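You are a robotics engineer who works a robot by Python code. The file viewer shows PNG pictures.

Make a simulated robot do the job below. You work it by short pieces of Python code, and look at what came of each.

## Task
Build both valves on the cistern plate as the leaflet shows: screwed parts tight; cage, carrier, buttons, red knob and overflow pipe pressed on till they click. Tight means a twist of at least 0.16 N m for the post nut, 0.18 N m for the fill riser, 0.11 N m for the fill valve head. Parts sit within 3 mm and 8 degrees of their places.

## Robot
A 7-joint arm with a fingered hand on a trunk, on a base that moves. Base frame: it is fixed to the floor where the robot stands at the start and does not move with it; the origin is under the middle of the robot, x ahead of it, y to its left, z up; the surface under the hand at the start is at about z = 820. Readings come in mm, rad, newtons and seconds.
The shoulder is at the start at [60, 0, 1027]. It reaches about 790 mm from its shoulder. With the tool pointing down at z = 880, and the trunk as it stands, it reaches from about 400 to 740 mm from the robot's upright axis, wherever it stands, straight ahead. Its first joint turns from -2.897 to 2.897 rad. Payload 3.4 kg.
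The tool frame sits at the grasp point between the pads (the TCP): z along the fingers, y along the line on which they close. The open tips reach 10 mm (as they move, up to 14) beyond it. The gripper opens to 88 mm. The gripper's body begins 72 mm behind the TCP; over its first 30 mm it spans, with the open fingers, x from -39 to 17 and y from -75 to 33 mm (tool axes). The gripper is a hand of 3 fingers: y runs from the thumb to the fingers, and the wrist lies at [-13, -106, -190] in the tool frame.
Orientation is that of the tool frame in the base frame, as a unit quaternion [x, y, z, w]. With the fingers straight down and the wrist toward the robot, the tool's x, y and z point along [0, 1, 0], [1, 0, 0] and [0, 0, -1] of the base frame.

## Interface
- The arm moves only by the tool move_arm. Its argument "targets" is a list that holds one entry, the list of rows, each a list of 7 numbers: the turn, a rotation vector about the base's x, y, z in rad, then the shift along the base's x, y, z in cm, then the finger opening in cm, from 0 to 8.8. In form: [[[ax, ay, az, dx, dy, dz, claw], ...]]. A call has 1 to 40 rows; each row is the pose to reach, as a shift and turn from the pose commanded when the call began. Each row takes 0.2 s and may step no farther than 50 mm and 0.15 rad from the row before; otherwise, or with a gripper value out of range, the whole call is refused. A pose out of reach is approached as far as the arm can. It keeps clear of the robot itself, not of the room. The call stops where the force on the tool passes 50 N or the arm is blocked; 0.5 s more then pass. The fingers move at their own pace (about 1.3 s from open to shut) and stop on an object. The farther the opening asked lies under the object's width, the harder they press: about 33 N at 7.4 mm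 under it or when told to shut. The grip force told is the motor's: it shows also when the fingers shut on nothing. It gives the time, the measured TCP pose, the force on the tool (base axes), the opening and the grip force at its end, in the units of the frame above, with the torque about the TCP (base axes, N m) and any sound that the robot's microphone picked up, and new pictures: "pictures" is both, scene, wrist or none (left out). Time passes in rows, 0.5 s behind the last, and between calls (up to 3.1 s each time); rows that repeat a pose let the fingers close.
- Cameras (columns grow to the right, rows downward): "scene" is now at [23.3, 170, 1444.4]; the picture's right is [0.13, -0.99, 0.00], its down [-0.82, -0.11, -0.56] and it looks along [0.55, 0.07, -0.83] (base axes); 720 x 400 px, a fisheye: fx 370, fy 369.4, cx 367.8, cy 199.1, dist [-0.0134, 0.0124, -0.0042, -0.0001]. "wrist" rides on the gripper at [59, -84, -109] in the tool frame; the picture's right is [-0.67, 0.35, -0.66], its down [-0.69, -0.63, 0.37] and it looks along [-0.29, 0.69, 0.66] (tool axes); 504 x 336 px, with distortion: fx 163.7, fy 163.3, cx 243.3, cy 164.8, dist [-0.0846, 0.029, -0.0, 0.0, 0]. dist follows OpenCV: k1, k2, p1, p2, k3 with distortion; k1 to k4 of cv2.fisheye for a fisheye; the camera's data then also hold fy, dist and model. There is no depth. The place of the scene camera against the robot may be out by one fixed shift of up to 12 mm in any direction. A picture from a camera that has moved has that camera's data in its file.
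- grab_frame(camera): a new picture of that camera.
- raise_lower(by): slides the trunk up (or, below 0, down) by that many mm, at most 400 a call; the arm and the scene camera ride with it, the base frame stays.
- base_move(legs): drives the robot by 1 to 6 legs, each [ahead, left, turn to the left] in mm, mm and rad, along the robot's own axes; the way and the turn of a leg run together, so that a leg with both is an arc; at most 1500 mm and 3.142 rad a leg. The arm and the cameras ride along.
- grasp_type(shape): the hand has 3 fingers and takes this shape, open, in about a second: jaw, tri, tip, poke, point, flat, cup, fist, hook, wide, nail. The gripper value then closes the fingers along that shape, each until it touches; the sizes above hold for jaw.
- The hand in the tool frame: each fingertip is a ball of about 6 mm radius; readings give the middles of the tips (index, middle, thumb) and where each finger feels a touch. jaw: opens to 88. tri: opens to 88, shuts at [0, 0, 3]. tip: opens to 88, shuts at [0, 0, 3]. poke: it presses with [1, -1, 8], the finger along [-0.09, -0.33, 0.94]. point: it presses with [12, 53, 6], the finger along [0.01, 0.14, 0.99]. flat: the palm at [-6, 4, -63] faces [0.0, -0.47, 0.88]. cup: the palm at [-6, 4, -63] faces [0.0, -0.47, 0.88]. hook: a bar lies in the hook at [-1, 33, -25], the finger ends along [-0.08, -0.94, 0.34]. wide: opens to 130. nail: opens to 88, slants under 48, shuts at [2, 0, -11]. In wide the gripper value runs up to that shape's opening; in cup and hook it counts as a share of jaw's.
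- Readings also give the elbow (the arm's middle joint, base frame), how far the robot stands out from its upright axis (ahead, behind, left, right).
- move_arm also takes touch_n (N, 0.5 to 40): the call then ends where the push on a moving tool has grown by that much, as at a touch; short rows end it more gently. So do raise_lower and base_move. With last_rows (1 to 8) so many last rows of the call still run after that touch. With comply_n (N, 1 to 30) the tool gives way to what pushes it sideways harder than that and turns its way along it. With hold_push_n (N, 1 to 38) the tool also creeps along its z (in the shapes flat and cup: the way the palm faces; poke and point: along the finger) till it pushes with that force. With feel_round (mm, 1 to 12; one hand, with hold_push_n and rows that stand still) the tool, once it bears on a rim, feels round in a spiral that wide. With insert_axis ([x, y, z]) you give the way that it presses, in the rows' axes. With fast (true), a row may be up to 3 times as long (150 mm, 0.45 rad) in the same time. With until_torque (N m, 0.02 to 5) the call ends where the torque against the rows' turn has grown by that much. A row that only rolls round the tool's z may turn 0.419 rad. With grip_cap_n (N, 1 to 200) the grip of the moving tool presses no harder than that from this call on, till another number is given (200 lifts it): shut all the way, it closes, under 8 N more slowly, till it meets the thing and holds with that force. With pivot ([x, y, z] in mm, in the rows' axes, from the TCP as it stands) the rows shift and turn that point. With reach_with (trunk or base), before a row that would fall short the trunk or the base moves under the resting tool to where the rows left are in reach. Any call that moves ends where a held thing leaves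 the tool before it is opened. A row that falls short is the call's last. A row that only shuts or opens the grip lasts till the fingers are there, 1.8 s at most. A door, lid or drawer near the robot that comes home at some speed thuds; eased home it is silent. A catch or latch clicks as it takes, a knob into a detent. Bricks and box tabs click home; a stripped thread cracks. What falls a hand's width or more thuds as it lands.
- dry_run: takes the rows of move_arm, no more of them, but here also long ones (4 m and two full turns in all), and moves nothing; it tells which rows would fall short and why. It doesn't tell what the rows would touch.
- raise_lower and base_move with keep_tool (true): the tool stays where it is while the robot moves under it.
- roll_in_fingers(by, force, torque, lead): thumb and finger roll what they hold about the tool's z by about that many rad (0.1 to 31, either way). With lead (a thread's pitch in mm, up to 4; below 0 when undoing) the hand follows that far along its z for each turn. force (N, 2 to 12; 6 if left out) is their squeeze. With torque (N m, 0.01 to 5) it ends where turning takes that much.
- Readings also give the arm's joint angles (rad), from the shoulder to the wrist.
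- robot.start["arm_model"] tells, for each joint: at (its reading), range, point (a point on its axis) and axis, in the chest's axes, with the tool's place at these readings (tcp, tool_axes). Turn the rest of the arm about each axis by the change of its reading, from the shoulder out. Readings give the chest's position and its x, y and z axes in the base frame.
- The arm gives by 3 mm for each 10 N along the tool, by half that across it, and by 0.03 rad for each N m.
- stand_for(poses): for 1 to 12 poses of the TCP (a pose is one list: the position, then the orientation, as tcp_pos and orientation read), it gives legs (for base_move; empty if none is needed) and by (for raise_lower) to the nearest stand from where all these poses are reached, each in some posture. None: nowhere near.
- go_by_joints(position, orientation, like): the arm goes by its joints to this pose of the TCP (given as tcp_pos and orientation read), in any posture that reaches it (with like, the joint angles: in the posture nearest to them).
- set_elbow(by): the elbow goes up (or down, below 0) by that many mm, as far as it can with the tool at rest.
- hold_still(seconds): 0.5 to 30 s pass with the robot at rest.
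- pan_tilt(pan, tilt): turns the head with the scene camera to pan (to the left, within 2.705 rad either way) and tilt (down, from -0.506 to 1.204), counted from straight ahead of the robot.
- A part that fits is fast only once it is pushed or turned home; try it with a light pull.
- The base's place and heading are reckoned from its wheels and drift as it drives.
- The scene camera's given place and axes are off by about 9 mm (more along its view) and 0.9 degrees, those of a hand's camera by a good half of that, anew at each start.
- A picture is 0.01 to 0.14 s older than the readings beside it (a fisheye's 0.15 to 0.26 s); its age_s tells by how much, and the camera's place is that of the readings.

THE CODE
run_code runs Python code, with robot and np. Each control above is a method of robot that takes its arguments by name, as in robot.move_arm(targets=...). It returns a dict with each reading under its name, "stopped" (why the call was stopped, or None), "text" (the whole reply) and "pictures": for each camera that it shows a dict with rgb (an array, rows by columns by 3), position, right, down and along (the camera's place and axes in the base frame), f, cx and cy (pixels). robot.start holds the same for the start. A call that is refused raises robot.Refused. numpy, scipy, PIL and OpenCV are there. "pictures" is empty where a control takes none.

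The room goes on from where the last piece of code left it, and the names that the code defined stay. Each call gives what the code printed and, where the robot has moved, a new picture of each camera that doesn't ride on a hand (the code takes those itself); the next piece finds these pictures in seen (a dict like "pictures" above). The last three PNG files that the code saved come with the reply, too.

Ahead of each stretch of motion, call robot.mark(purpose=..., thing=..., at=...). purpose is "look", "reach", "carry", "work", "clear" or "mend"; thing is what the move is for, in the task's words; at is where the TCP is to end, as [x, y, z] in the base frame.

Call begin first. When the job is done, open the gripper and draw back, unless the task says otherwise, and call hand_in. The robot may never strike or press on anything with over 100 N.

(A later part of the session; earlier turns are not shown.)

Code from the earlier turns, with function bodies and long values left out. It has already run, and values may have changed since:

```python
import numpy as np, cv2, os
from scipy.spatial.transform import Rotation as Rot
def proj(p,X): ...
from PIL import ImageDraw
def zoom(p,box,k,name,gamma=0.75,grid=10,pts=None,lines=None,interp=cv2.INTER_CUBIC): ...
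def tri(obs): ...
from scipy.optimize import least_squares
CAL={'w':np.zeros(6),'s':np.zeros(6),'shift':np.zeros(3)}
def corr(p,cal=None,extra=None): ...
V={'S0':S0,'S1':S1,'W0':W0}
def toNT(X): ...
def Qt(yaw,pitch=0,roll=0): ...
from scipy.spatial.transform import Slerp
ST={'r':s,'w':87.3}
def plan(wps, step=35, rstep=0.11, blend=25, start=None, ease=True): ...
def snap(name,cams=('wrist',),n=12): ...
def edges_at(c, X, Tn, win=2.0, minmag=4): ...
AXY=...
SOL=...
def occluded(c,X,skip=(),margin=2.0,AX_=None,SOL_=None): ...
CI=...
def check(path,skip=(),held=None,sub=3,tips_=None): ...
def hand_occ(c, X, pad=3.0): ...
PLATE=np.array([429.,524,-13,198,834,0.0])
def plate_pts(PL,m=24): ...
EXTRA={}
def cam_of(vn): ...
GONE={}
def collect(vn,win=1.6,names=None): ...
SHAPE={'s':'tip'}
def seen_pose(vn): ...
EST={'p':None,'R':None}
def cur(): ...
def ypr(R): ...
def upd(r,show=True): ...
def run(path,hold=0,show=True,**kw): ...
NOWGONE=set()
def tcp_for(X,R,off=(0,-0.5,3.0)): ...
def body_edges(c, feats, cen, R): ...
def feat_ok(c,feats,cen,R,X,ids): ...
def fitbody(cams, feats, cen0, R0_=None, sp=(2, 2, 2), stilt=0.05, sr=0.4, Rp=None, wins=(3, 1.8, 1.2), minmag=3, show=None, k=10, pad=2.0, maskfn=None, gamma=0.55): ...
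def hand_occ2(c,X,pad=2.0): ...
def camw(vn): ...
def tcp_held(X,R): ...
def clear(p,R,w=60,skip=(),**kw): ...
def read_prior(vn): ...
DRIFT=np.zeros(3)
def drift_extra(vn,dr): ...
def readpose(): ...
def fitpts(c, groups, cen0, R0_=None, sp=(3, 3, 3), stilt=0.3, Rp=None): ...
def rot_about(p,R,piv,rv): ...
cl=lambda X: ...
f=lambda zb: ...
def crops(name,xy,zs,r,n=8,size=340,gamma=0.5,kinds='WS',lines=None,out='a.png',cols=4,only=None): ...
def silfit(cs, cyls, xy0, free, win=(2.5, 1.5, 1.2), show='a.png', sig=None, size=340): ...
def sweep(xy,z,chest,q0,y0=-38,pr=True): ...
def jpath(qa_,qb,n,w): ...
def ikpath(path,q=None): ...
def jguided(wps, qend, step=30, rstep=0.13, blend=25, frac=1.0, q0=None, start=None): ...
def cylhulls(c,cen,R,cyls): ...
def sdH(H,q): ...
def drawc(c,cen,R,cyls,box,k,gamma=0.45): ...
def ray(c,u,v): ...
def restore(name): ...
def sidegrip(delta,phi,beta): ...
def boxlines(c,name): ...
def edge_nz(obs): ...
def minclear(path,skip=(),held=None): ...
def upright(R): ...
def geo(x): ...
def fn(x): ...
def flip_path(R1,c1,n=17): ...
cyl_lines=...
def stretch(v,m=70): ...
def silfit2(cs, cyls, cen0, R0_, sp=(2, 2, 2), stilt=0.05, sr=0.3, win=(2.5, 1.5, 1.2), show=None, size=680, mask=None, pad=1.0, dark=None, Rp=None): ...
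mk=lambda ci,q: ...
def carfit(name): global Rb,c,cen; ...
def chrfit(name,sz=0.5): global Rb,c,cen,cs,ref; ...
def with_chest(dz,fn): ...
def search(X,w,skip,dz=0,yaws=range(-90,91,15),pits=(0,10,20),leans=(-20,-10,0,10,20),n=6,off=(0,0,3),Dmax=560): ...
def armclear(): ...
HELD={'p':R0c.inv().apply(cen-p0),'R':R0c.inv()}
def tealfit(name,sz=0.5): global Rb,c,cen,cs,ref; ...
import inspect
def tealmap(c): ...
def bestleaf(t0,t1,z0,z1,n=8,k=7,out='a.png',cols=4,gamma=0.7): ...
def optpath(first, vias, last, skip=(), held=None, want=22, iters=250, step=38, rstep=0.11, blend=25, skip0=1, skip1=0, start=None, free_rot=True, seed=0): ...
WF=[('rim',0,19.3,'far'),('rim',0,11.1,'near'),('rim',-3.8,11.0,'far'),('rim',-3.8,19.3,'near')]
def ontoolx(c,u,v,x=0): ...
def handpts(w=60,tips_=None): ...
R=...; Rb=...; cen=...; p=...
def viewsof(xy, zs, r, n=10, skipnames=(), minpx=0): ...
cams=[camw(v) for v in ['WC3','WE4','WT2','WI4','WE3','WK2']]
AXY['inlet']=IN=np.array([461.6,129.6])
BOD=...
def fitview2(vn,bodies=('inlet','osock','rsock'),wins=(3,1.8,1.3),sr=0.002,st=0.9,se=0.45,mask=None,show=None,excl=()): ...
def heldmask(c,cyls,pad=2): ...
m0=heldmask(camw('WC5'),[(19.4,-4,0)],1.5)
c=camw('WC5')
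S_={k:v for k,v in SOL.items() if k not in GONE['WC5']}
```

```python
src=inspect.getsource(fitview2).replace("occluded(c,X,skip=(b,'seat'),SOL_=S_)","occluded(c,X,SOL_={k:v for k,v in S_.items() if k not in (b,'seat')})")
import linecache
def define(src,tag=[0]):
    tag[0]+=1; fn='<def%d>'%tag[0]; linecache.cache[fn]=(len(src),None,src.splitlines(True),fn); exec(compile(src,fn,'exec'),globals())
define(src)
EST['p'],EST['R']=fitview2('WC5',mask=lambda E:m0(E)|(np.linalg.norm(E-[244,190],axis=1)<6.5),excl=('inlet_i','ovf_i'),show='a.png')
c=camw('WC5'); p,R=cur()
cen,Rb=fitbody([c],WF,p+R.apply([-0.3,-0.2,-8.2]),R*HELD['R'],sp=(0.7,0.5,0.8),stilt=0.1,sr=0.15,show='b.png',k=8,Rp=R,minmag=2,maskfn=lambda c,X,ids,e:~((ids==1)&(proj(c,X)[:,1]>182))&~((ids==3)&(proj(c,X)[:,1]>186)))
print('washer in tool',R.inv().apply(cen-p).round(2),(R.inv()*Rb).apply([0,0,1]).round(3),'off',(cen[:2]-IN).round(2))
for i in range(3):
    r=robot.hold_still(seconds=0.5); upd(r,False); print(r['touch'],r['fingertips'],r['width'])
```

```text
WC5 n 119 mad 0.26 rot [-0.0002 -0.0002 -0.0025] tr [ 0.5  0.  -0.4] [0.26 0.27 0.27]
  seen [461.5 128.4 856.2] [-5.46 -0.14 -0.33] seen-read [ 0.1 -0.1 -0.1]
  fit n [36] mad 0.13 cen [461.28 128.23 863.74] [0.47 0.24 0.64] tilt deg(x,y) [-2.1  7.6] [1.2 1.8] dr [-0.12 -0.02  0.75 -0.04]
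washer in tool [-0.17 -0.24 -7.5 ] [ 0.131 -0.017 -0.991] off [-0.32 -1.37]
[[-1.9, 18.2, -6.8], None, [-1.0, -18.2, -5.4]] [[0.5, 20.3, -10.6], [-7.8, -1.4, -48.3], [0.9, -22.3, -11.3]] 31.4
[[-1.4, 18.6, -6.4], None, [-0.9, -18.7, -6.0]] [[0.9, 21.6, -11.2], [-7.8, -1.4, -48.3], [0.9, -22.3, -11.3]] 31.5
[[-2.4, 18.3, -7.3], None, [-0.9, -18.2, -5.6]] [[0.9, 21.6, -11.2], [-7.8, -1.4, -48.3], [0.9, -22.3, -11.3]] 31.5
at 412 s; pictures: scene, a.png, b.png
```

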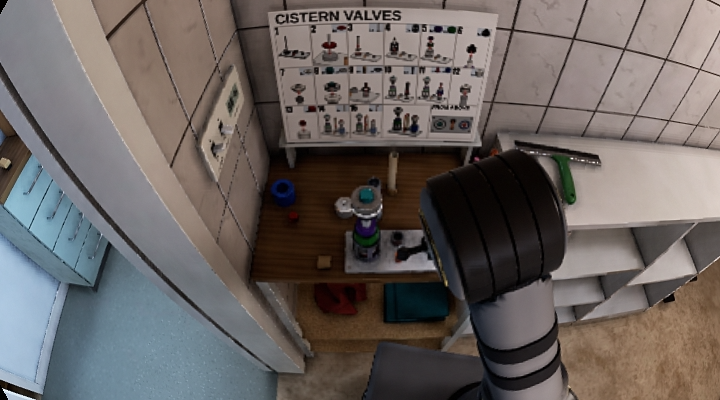

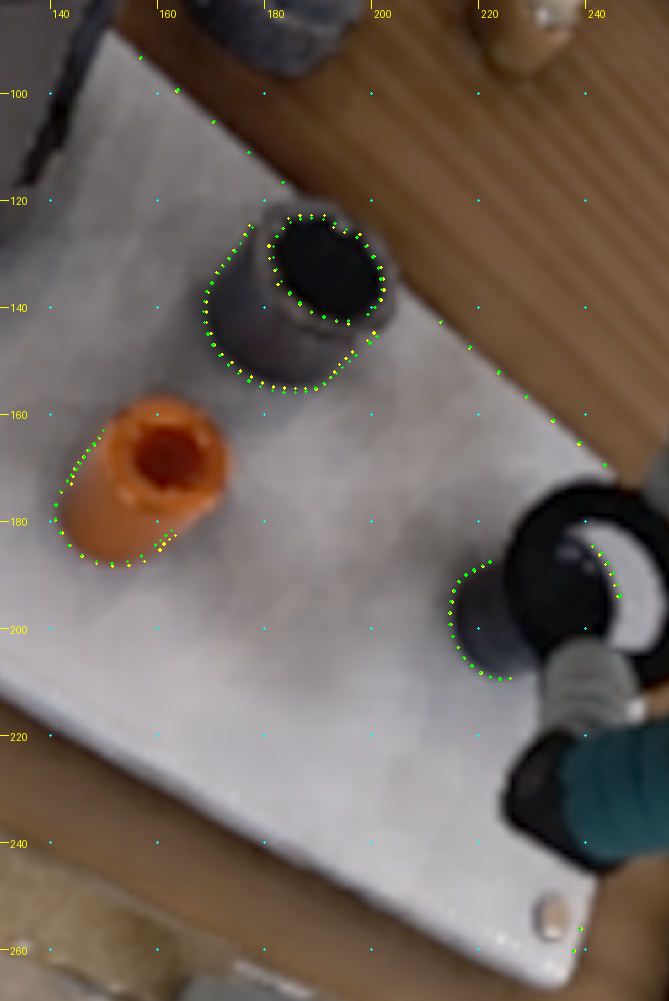

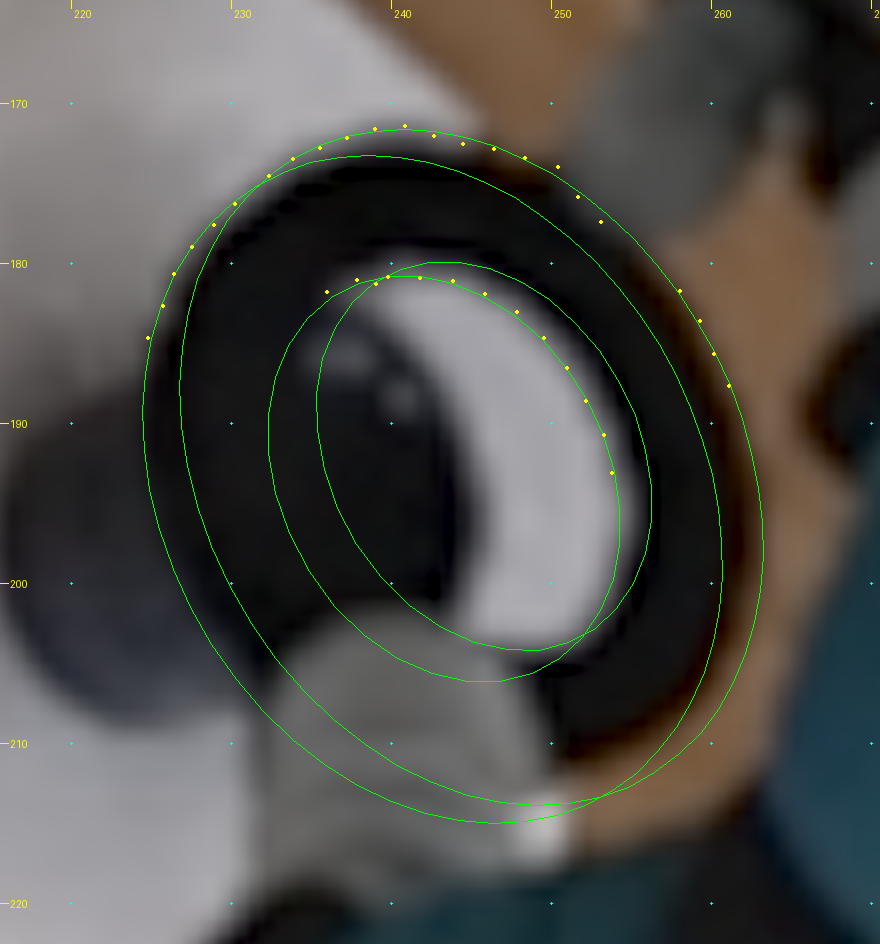

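```python
def look2(name,scene=False,**kw):
    snap(name,('wrist','scene') if scene else ('wrist',)); vn='W'+name; GONE[vn]=set(NOWGONE); GONE['S'+name]=set(NOWGONE); V[vn]['est']=cur()
    e=cur(); p,R=fitview2(vn,**kw); print('  seen-est',(p-e[0]).round(2),(R*e[1].inv()).as_rotvec().round(4)); EST['p'],EST['R']=p,R
    return camw(vn)
wmask=lambda E:m0(E)|(np.linalg.norm(E-[244,190],axis=1)<6.5)
c=look2('D5',mask=wmask,excl=('inlet_i','ovf_i')); p,R=cur()
cen,Rb=fitbody([c],WF,p+R.apply([-0.3,-0.2,-8.0]),R*HELD['R'],sp=(0.7,0.5,0.8),stilt=0.1,sr=0.15,show='b.png',k=8,Rp=R,minmag=2,maskfn=lambda c,X,ids,e:~((ids==1)&(proj(c,X)[:,1]>182))&~((ids==3)&(proj(c,X)[:,1]>186)))
print('washer in tool',R.inv().apply(cen-p).round(2),(R.inv()*Rb).apply([0,0,1]).round(3),'off',(cen[:2]-IN).round(2))
HELD['p']=R.inv().apply(cen-p); HELD['R']=R.inv()*Rb
R2=upright(R); print(ypr(R2))
tg=lambda z:tcp_held(np.r_[IN,z],R2)
sl=Slerp([0,1],Rot.concatenate([R,R2]))
path=[(tcp_held(np.r_[(cen[:2]+IN)/2,863],sl(0.5)),sl(0.5),22),(tg(862),R2,22),(tg(861),R2,22)]+[(tg(z),R2,22) for z in [859.5,858,856.5,855,853.5,852,850]]
if abs(np.degrees((R2*R.inv()).magnitude()))<16 and check(path,skip=('inlet','plate'))[1]:
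    robot.mark(purpose='carry',thing='black washer',at=list(tg(836)))
    r=run(path,touch_n=2.4)
    c=look2('E5',mask=m0,excl=('inlet_i','ovf_i')); p,R=cur()
    zoom(c,(200,150,290,240),10,'a.png',gamma=0.5,lines=cyl_lines(c,np.r_[IN,853.6],Rot.identity(),[(10.7,-22,0),(7,-0.1,0)]))
    print((p+R.apply(HELD['p'])-[*IN,0]).round(1))
```

```text
WD5 n 121 mad 0.27 rot [-0.0004 -0.0008 -0.0026] tr [ 0.3 -0.1 -0.5] [0.26 0.26 0.27]
  seen [461.4 128.4 856.1] [-5.45 -0.19 -0.35] seen-read [-0.  -0.2 -0.1]
  seen-est [-0.11 -0.01 -0.11] [-0.0003 -0.0008  0.0001]
  fit n [36] mad 0.08 cen [461.17 128.24 863.35] [0.47 0.25 0.66] tilt deg(x,y) [-3.9 10.3] [1.3 1.9] dr [-0.16 -0.01  0.73 -0.03]
washer in tool [-0.15 -0.23 -7.22] [ 0.181 -0.042 -0.983] off [-0.43 -1.36]
[-5.24  2.4  10.45]
rows 10 D 286 292 [('table', (25.0, 9)), ('under', (46.0, 9)), ('osock', (46.2, 8)), ('rsock', (46.8, 9)), ('carrier2', (61.3, 0))] | every row is in reach
t 413.9 stop: stopped in row 6: the force on the tool changed by as much as was asked; the commanded pose now lies on the row's line, as far along as the tool got | tcp [460.81542556 131.70187517 853.2       ] ypr [-5.18  2.43 10.25] F [-1.0, 0.4, 1.4] T [0.01, 0.01, 0.0] w 32.0 g 5.0
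   > touch: [[-1.6, 18.8, -7.0], -, [-0.9, -17.4, -5.9]]
   > joints allow a turn about the tool's z of: [3.491, -5.76]
   > stopped in row 6: the force on the tool changed by as much as was asked; the commanded pose now lies on the row's line, as far along as the tool got
   q [2.264, -0.595, 2.52, 2.342, -0.705, -0.459, 1.131] chest z 1112.8 tips [[0.9, 21.6, -11.2], [-7.8, -1.4, -48.3], [0.9, -22.3, -11.3]]
  WE5 n 118 mad 0.28 rot [ 0.0019  0.0031 -0.0013] tr [ 0.7 -0.4  0.5] [0.25 0.23 0.25]
  seen [460.8 131.5 852.9] [-5.22  2.6  10.37] seen-read [-0.1 -0.2 -0.3]
  seen-est [-0.06 -0.22 -0.27] [ 0.0017  0.0033 -0.0009]
[ -0.6   0.5 860. ]
at 414 s; pictures: scene, b.png, a.png
```

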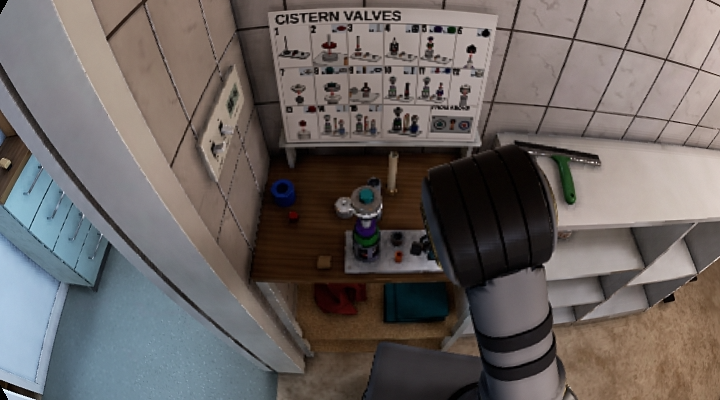

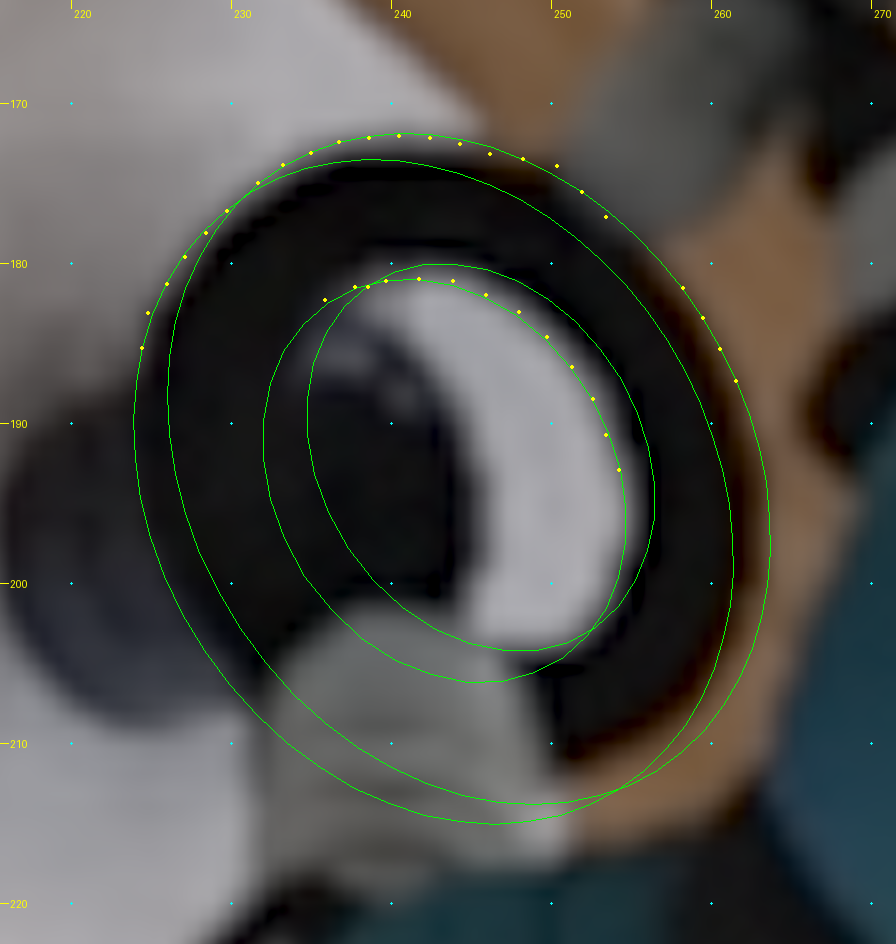

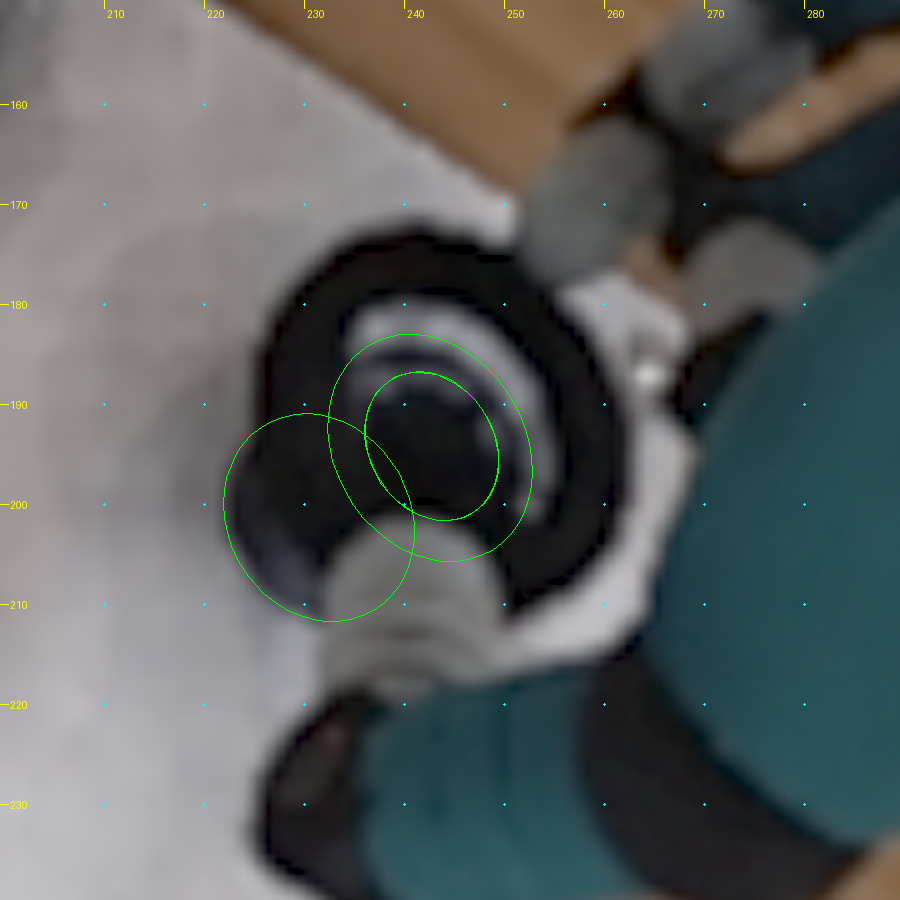

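```python
p,R=cur()
tg=lambda z:tcp_held(np.r_[IN+[0.2,-0.1],z],R)
path=[(tg(z),R,22) for z in [859,857.5,856,854.5,853,851.5,850,848]]
r=run(path,touch_n=3.2)
c=look2('F5',mask=m0,excl=('inlet_i','ovf_i')); p,R=cur()
zoom(c,(200,150,290,240),10,'a.png',gamma=0.5,lines=cyl_lines(c,np.r_[IN,853.6],Rot.identity(),[(10.7,-22,0),(7,-0.1,0)]))
print((p+R.apply(HELD['p'])-[*IN,0]).round(1))
```

```text
t 415.1 stop: stopped in row 3: the force on the tool changed by as much as was asked; the commanded pose now lies on the row's line, as far along as the tool got | tcp [460.91542556 131.50187517 853.        ] ypr [-5.02  2.41 10.25] F [-0.2, 0.9, 2.2] T [0.01, 0.05, -0.01] w 32.0 g 5.5
   > touch: [[-2.1, 17.8, -6.8], -, [-0.7, -18.1, -6.1]]
   > joints allow a turn about the tool's z of: [3.491, -5.76]
   > stopped in row 3: the force on the tool changed by as much as was asked; the commanded pose now lies on the row's line, as far along as the tool got
   q [2.238, -0.609, 2.492, 2.342, -0.723, -0.473, 1.161] chest z 1113.1 tips [[0.9, 21.6, -11.2], [-7.8, -1.4, -48.3], [0.9, -22.3, -11.3]]
  WF5 n 122 mad 0.29 rot [ 0.0019  0.003  -0.0019] tr [ 0.7 -0.3  0.5] [0.25 0.23 0.25]
  seen [460.8 131.3 852.7] [-5.14  2.6  10.36] seen-read [-0.1 -0.2 -0.3]
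  seen-est [-0.07 -0.2  -0.27] [ 0.0015  0.0034 -0.0022]
[ -0.5   0.3 859.8]
at 415 s; pictures: scene, a.png
```

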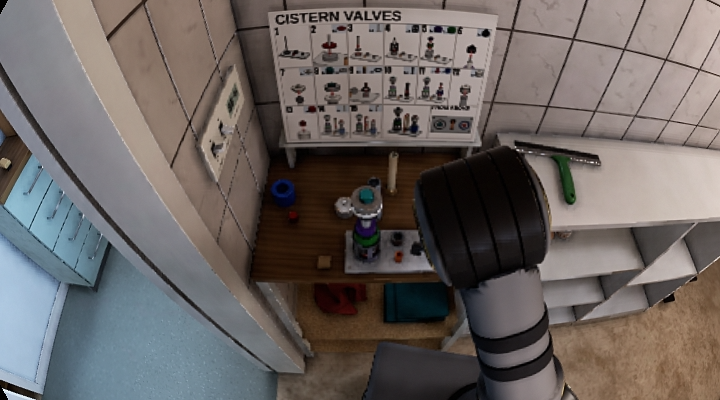

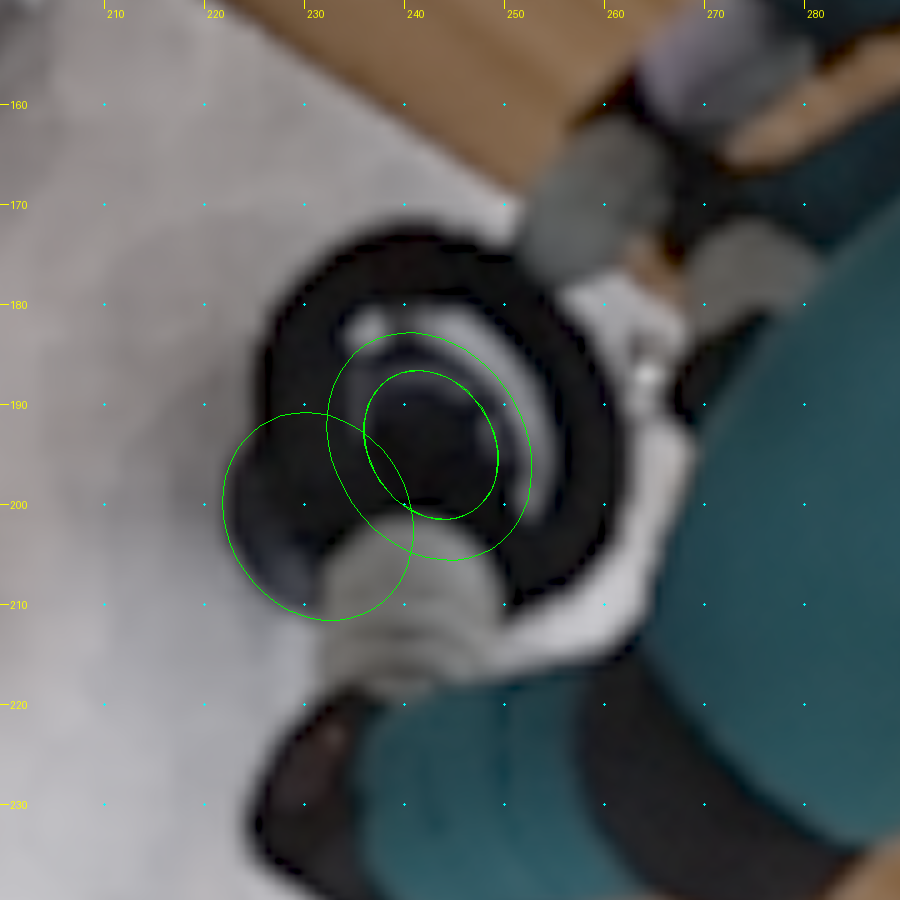

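```python
WF=[('rim',0,19.2,'far'),('rim',0,11.6,'near'),('rim',-3.8,11.7,'far'),('rim',-3.8,19.3,'near')]
cen,Rb=fitbody([c],WF,np.r_[IN+[1.3,-1],857.5],Rot.identity(),sp=(2,2,0.15),stilt=0.08,sr=0.2,show='b.png',k=8,minmag=2,maskfn=lambda c,X,ids,e:~((ids==1)&(proj(c,X)[:,1]>184))&~((ids==3)&(proj(c,X)[:,1]>189)))
print('washer in tool',R.inv().apply(cen-p).round(2),(R.inv()*Rb).apply([0,0,1]).round(3),'off',(cen[:2]-IN).round(2))
```

```text
fit n [35] mad 0.13 cen [463.29 129.89 857.5 ] [0.42 0.18 0.15] tilt deg(x,y) [-0.5 -1.2] [1.6 1.7] dr [-0.    0.14  0.02 -0.14]
washer in tool [-0.82  2.03 -5.1 ] [ 0.16  -0.057 -0.986] off [1.69 0.29]
at 415 s; pictures: b.png
```

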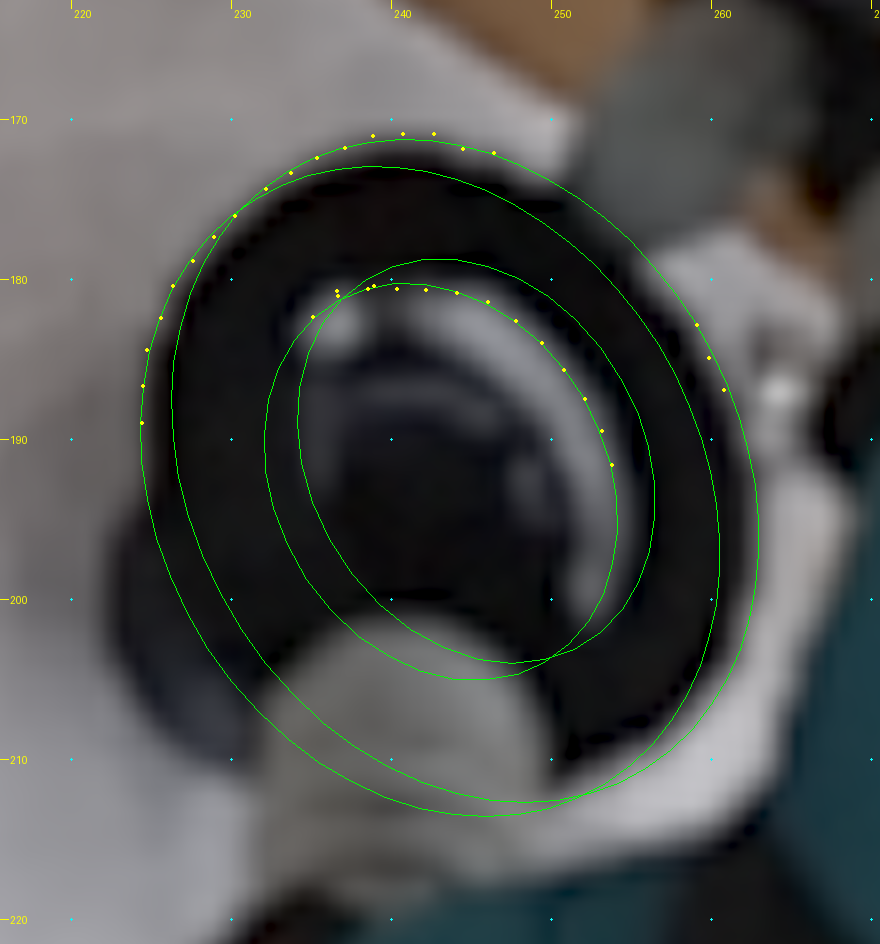

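```python
HELD['p']=R.inv().apply(cen-p); HELD['R']=R.inv()*Rb
tg=lambda z:tcp_held(np.r_[IN+[-0.1,0],z],R)
path=[(tg(z),R,22) for z in [859,858.5,857,855.5,854,852.5,851,849]]
r=run(path,touch_n=3.2)
c=look2('G5',mask=m0,excl=('inlet_i','ovf_i')); p,R=cur()
zoom(c,(200,150,290,240),10,'a.png',gamma=0.5,lines=cyl_lines(c,np.r_[IN,853.6],Rot.identity(),[(10.7,-22,0),(7,-0.1,0)]))
print((p+R.apply(HELD['p'])-[*IN,0]).round(1))
```

```text
t 417.3 stop: None | tcp [460.81542556 129.20187517 843.6       ] ypr [-5.02  2.33 10.32] F [-2.1, 0.6, 1.4] T [-0.02, -0.04, 0.01] w 31.3 g 4.9
   > touch: [[-0.9, 18.6, -7.2], -, [-1.9, -17.9, -6.4]]
   > joints allow a turn about the tool's z of: [3.491, -5.76]
   q [2.039, -0.763, 2.3, 2.337, -0.78, -0.602, 1.363] chest z 1112.7 tips [[0.9, 23.1, -9.3], [-7.8, -1.4, -48.3], [0.8, -21.8, -11.8]]
   read-est [ 1.8 -1.8 -0.6] [-0.     -0.0047  0.002 ]
  WG5 n 112 mad 0.31 rot [-0.0007  0.0007 -0.0019] tr [-0.8  1.   0.4] [0.24 0.24 0.31]
  seen [460.1 130.9 844.5] [-5.16  2.44 10.29] seen-read [-0.7  1.7  0.9]
  seen-est [ 1.05 -0.14  0.29] [-0.0009 -0.0029 -0.0004]
[  0.9  -0.1 849.3]
at 417 s; pictures: scene, a.png
```

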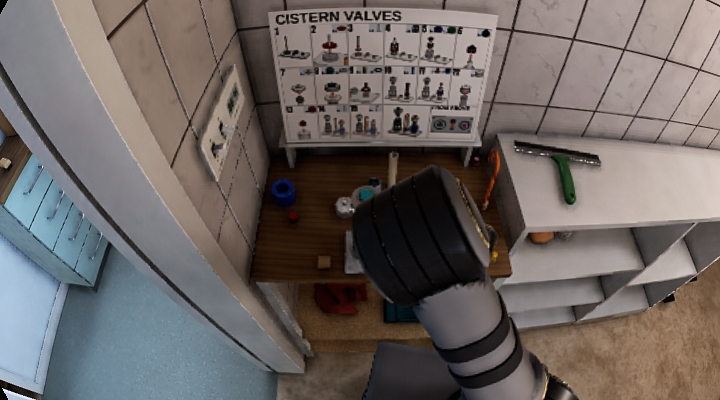

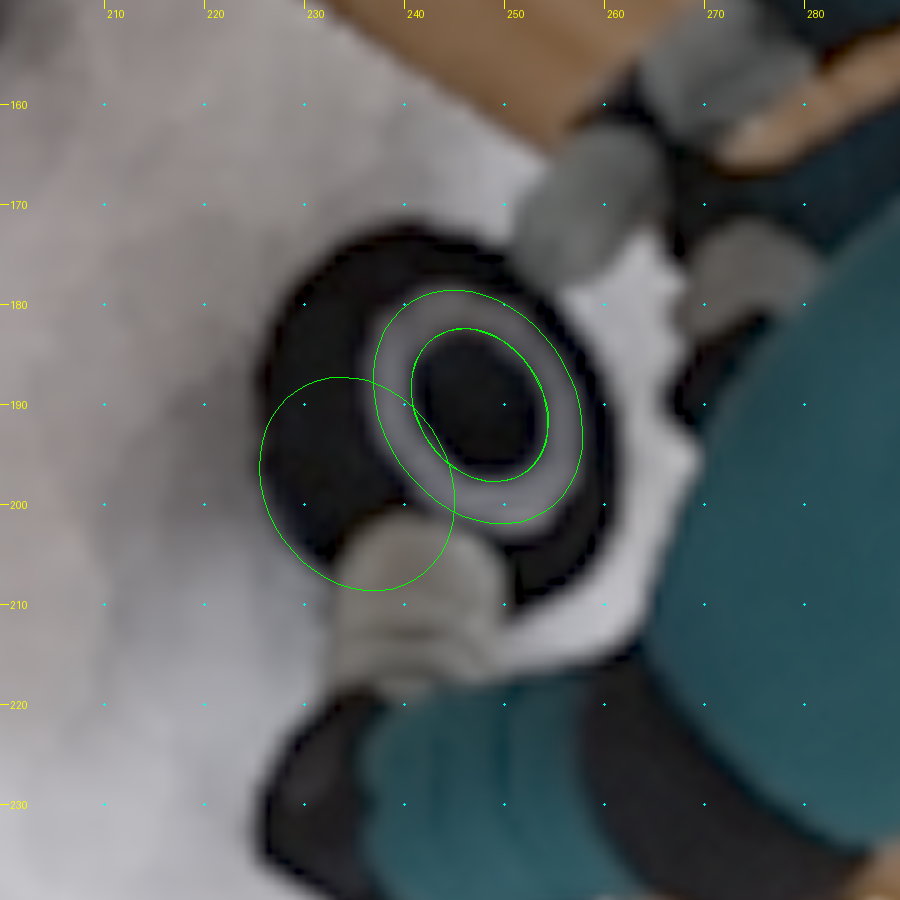

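```python
p,R=cur()
tg=lambda z:tcp_held(np.r_[IN+[-0.3,0],z],R)
path=[(tg(z),R,22) for z in [848,845,842,839.5,837.5,836,834.8]]
r=run(path,touch_n=4)
c=look2('H5',mask=m0,excl=('inlet_i','ovf_i')); p,R=cur()
zoom(c,(200,150,290,240),10,'a.png',gamma=0.5,lines=cyl_lines(c,np.r_[IN,831.3],Rot.identity(),[(19.3,0,3.9)]))
print((p+R.apply(HELD['p'])-[*IN,0]).round(1))
```

```text
t 419.6 stop: stopped in row 7: the force on the tool changed by as much as was asked; the commanded pose now lies on the row's line, as far along as the tool got | tcp [459.01542556 131.50187517 832.1       ] ypr [-5.02  2.33 10.32] F [-0.1, 0.8, 2.0] T [0.02, -0.05, -0.02] w 31.9 g 4.9
   > touch: [[-0.6, 18.6, -7.9], -, [-1.4, -17.2, -5.9]]
   > joints allow a turn about the tool's z of: [3.491, -5.585]
   > stopped in row 7: the force on the tool changed by as much as was asked; the commanded pose now lies on the row's line, as far along as the tool got
   q [1.997, -0.866, 2.276, 2.325, -0.737, -0.67, 1.4] chest z 1113.0 tips [[1.0, 21.4, -10.6], [-7.8, -1.4, -48.3], [0.8, -21.8, -11.8]]
  WH5 n 117 mad 0.26 rot [ 0.0004  0.003  -0.0016] tr [ 0.4 -0.2  0.1] [0.22 0.21 0.26]
  seen [459.4 130.9 831.4] [-5.12  2.47 10.37] seen-read [ 0.4 -0.6 -0.7]
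  seen-est [ 0.39 -0.62 -0.65] [ 0.0005  0.0026 -0.0017]
[  0.2  -0.1 836.2]
at 420 s; pictures: scene, a.png
```

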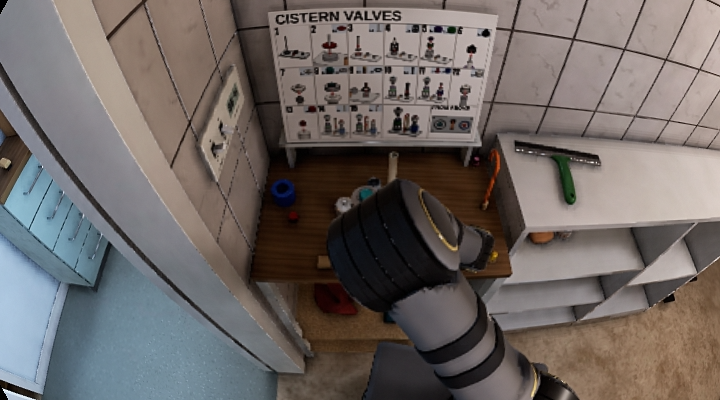

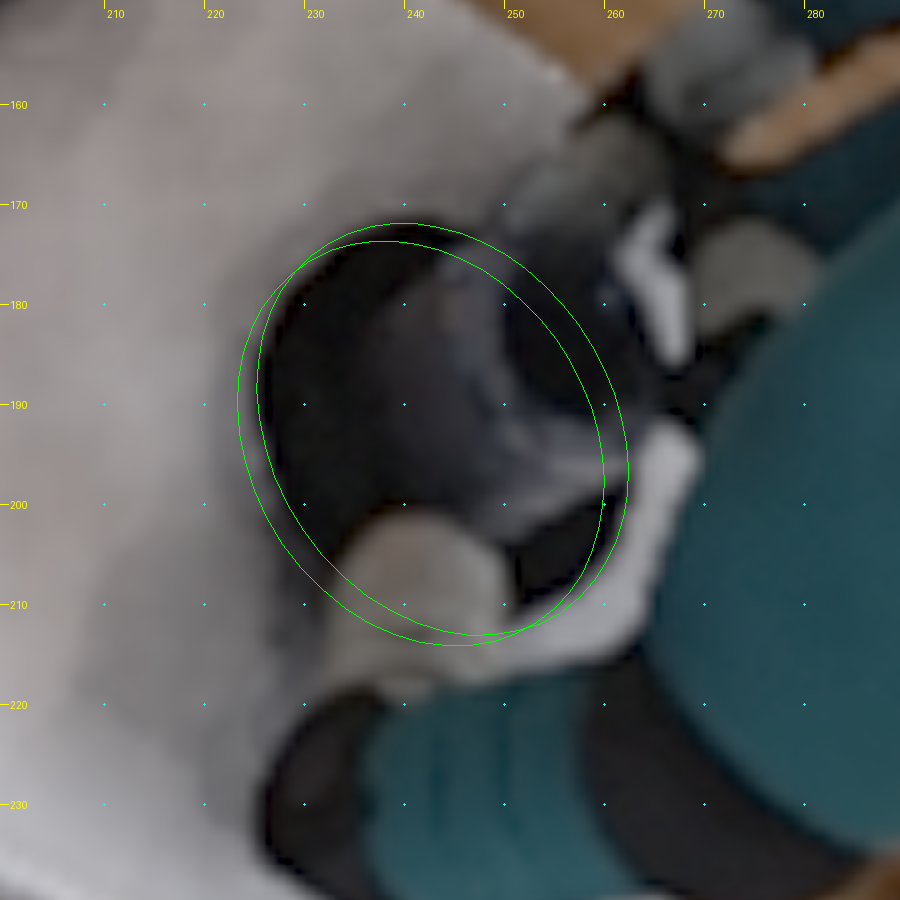

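```python
vy=viewsof(AXY['yellow'],(820,851),9,12,('yellow','ftube')); print(vy)
crops('xx',AXY['yellow'],(818,856),12,n=12,size=340,cols=4,gamma=0.6,out='a.png',only=vy)
```

```text
['WF4', 'WG4', 'WE4', 'WH5', 'WG5', 'WF5', 'WE5', 'WC5', 'WD5', 'WL2', 'WF', 'WK2']
at 420 s; pictures: a.png
```

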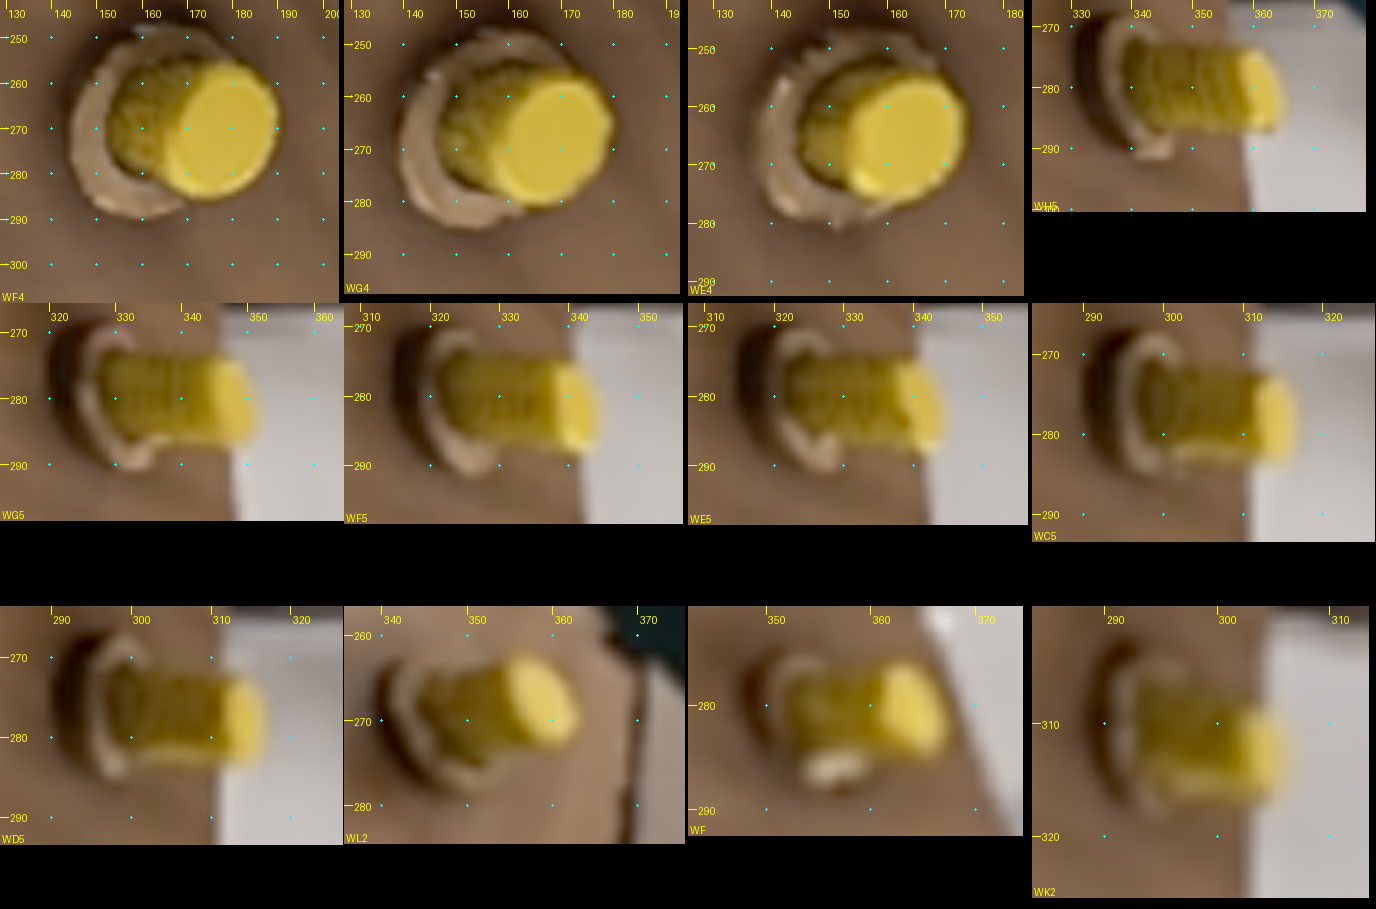

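```python
cams=[camw(v) for v in ['WF4','WE4','WH5','WC5','WL2']]
X0=tri([(camw('WE4'),163.5,265),(camw('WC5'),314.3,278),(camw('WH5'),361.5,281),(camw('WF4'),177.5,270.5)]); print(X0)
X0=np.array(X0[0] if isinstance(X0,tuple) else X0)
cy,Ry=fitbody(cams,[('rim',0,5.8,'all'),('side',-18,-5,6.0)],X0,sp=(1.5,1.5,2),stilt=0.03,sr=1.0,show='a.png',k=10)
cs_,_=fitbody(cams,[('rim',0,10,'near'),('rim',0,7,'near')],np.r_[cy[:2],828],sp=(1.5,1.5,3),stilt=0.002,sr=1.0,show='b.png',k=10)
print(toNT(cy))
```

```text
(array([468.9680644 , -16.69846699, 848.11614674]), [0.6, 0.4, 0.6, 0.5])
  fit n [22, 25, 28, 27, 29] mad 0.33 cen [469.37 -17.01 847.62] [0.07 0.08 0.13] tilt deg(x,y) [ 0.6 -0.7] [0.6 0.5] dr [0.01 0.34]
  fit n [19, 25, 24, 26, 25] mad 0.31 cen [469.23 -16.61 827.11] [0.08 0.09 0.14] tilt deg(x,y) [0. 0.] [0.1 0.1] dr [ 0.17 -0.42]
[ 454.15158733 -119.78455824  847.61541705]
at 420 s; pictures: a.png, b.png
```

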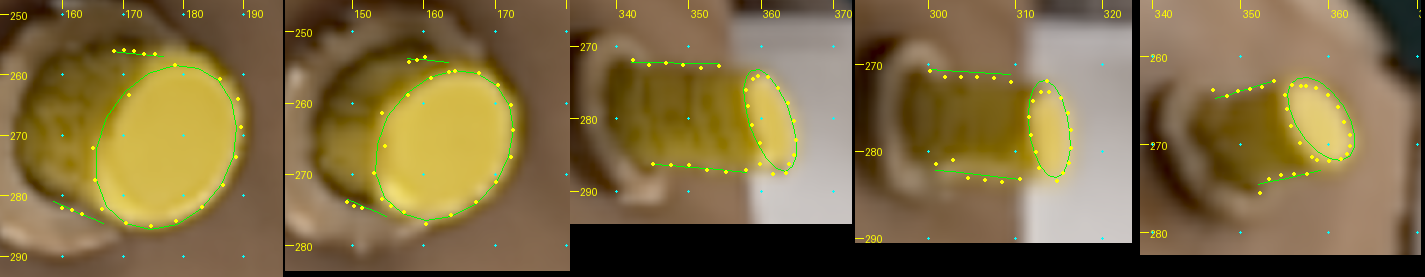

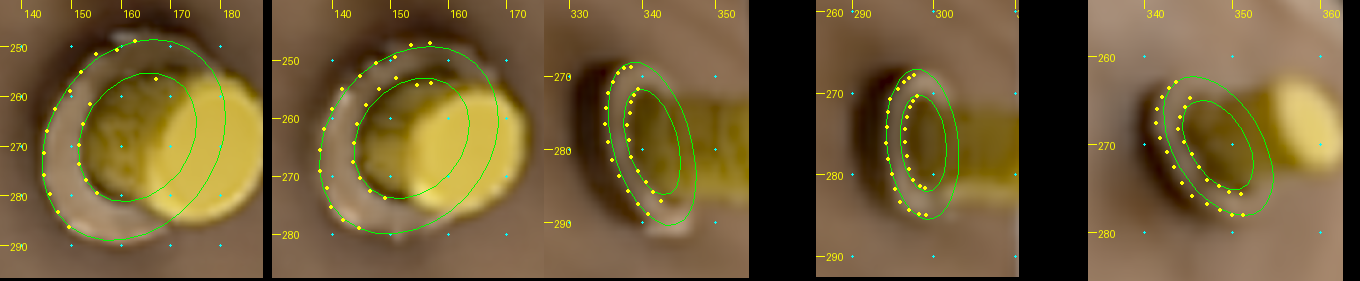

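```python
AXY['yellow']=np.array([469.3,-16.9]); SOL['yellow']=[(6.2,820,847.8)]; AXY['ysock']=np.array([469.2,-16.6]); SOL['ysock']=[(10.2,820,827.2)]
AXY['washer2']=IN.copy(); SOL['washer2']=[(19.4,831,835.3)]
SHAPE['s']='tip'; res=search(np.r_[AXY['yellow'],843],30,('yellow','ysock'),yaws=range(-30,31,10),pits=(0,),leans=(0,10),n=8); SHAPE['s']='nail'
p,R=cur(); Ry_=Qt(-5,0,5); Xy=np.r_[AXY['yellow'],847.6]
pre=tcp_for(Xy+[0,0,22],Ry_,(-0.2,-0.6,3))
path=[(p+[0,0,0.5],R,44),(p+[0,0,1],R,44)]
path+=plan([(p+[0,0,36],R,44),(pre*0.5+p*0.5+[0,0,30],Qt(-5,0,7),44),(pre,Ry_,44)],step=36,blend=14,start=(p+[0,0,1],R))
print(check(path,skip=('washer2','plate'))); print([clear(*a,top=1,skip=('washer2','plate'))[0][0] for a in path])
```

```text
(30.3, 30, 0, 0, [('shelf', 30.3), ('plate', 85.3), ('hookbase', 91.2)], 328)
   (29.9, 20, 0, 0, [('shelf', 29.9), ('plate', 89.4), ('hookbase', 94.3)], 312)
   (28.0, 10, 0, 0, [('shelf', 28.0), ('plate', 93.9), ('hookbase', 97.3)], 298)
   (26.5, -30, 0, 0, [('shelf', 26.5), ('plate', 87.9), ('hookbase', 96.1)], 277)
   (25.4, 0, 0, 0, [('shelf', 25.4), ('hookbase', 95.1), ('plate', 98.5)], 287)
   (24.6, -20, 0, 0, [('shelf', 24.6), ('plate', 91.4), ('hookbase', 94.5)], 276)
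   (24.2, -10, 0, 0, [('shelf', 24.2), ('hookbase', 94.2), ('plate', 95.1)], 280)
   (22.2, -30, 0, 10, [('shelf', 22.2), ('plate', 88.5), ('hookbase', 99.1)], 271)
rows 9 D 271 294 [('inlet', (-0.2, 0)), ('table', (13.6, 0)), ('shelf', (30.3, 8)), ('yellow', (32.5, 8)), ('under', (34.6, 0))] | every row is in reach
(-0.2, True)
[('inlet', 0.1), ('inlet', 0.4), ('inlet', 5.2), ('inlet', 23.2), ('inlet', 44.7), ('table', 63.8), ('yellow', 46.3), ('yellow', 34.7), ('shelf', 30.3)]
at 420 s; pictures: scene
```

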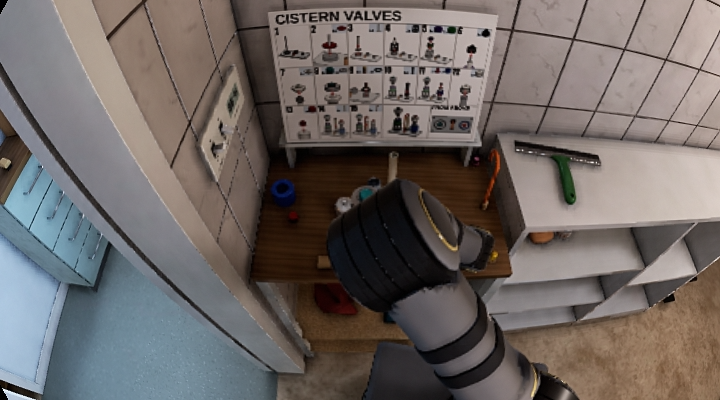

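```python
p,R=cur(); Ry_=Qt(5,0,0)
pre=tcp_for(Xy+[0,0,20],Ry_,(-0.2,-0.6,3))
robot.mark(purpose='clear',thing='black washer',at=list(p+[0,0,36]))
r=run([(p+[0,0,0.3],R,44),(p+[0,0,1],R,44),(p+[0,0,10],R,44),(p+[0,0,24],R,44),(p+[0,-3,38],R,44)])
c=look2('I5',excl=('ovf_i',))
zoom(c,(170,140,290,250),8,'a.png',gamma=0.5,lines=cyl_lines(c,np.r_[IN,831.3],Rot.identity(),[(19.3,0,3.9)]))
p,R=cur()
path=plan([(pre*0.5+p*0.5+[0,0,8],Qt(0,0,5),44),(pre,Ry_,44)],step=36,blend=25)
if check(path)[1]:
    robot.mark(purpose='reach',thing='yellow filter',at=list(pre-[0,0,24]))
    r=run(path)
    r=robot.grasp_type(shape='tip'); upd(r); SHAPE['s']='tip'; ST['w']=88
    c=look2('J5',excl=('ovf_i',),show='b.png')
    YF=[('rim',0,5.8,'all'),('side',-18,-3,6.2)]
    cy,Ry=fitbody([c],YF,Xy,sp=(1.5,1.5,0.2),stilt=0.01,sr=0.2,show='c.png',k=10)
```

```text
t 422.1 stop: None | tcp [458.91542556 128.70187517 869.1       ] ypr [-5.01  2.49 10.33] F [0.3, 1.2, 0.5] T [-0.01, -0.01, -0.03] w 43.9 g 0.0
   > joints allow a turn about the tool's z of: [3.491, -5.76]
   q [1.962, -0.686, 2.197, 2.368, -0.908, -0.572, 1.454] chest z 1113.0 tips [[-0.3, 27.9, -10.1], [-7.1, -3.4, -38.6], [0.3, -29.3, -12.2]]
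   read-est [-0.5  0.8 -0.3] [-0.0007  0.0002  0.002 ]
  WI5 n 164 mad 0.25 rot [ 0.0001  0.0037 -0.0007] tr [0.7 0.1 0.5] [0.21 0.24 0.22]
  seen [459.1 128.4 869.8] [-5.1   2.69 10.32] seen-read [ 0.2 -0.3  0.7]
  seen-est [-0.32  0.5   0.35] [-0.0013  0.0037  0.0003]
rows 6 D 274 287 [('inlet', (21.6, 0)), ('yellow', (30.6, 5)), ('shelf', (37.8, 5)), ('washer2', (38.2, 0)), ('plate', (41.2, 0))] | every row is in reach
t 423.8 stop: None | tcp [470.61542556 -16.39812483 870.9       ] ypr [ 5.17 -0.03  0.16] F [-0.2, 0.2, -0.7] T [0.01, 0.01, 0.0] w 43.9 g 0.0
   > joints allow a turn about the tool's z of: [4.014, -5.585]
   q [2.299, -0.855, 2.047, 2.351, -1.049, -0.941, 1.066] chest z 1113.0 tips [[-0.3, 27.9, -10.1], [-7.1, -3.4, -38.6], [0.3, -29.3, -12.2]]
   read-est [0.8 0.1 0.3] [0.0028 0.0004 0.003 ]
t 424.7 stop: None | tcp [470.71542556 -16.29812483 870.8       ] ypr [ 5.17 -0.03  0.16] F [0.2, -0.3, -0.1] T [-0.06, 0.0, -0.05] w 80.4 g 0.1
   q [2.297, -0.855, 2.047, 2.351, -1.049, -0.939, 1.066] chest z 1113.0 tips [[0.0, 47.7, 2.1], [-7.1, -3.4, -38.6], [-0.3, -49.4, 1.8]]
  WJ5 n 137 mad 0.28 rot [-0.0035 -0.0003  0.0007] tr [-1.4 -1.5  0.6] [0.36 0.29 0.36]
  seen [469.7 -18.3 871.3] [ 5.21 -0.08 -0.08] seen-read [-1.  -2.   0.5]
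  seen-est [-0.1  -1.75  0.72] [-0.0008 -0.0017  0.0036]
  fit n [29] mad 0.18 cen [469.74 -17.9  847.62] [0.22 0.14 0.2 ] tilt deg(x,y) [-0.1 -1.2] [0.9 0.6] dr [ 0.51 -0.06]
at 425 s; pictures: scene, a.png, b.png, c.png
```

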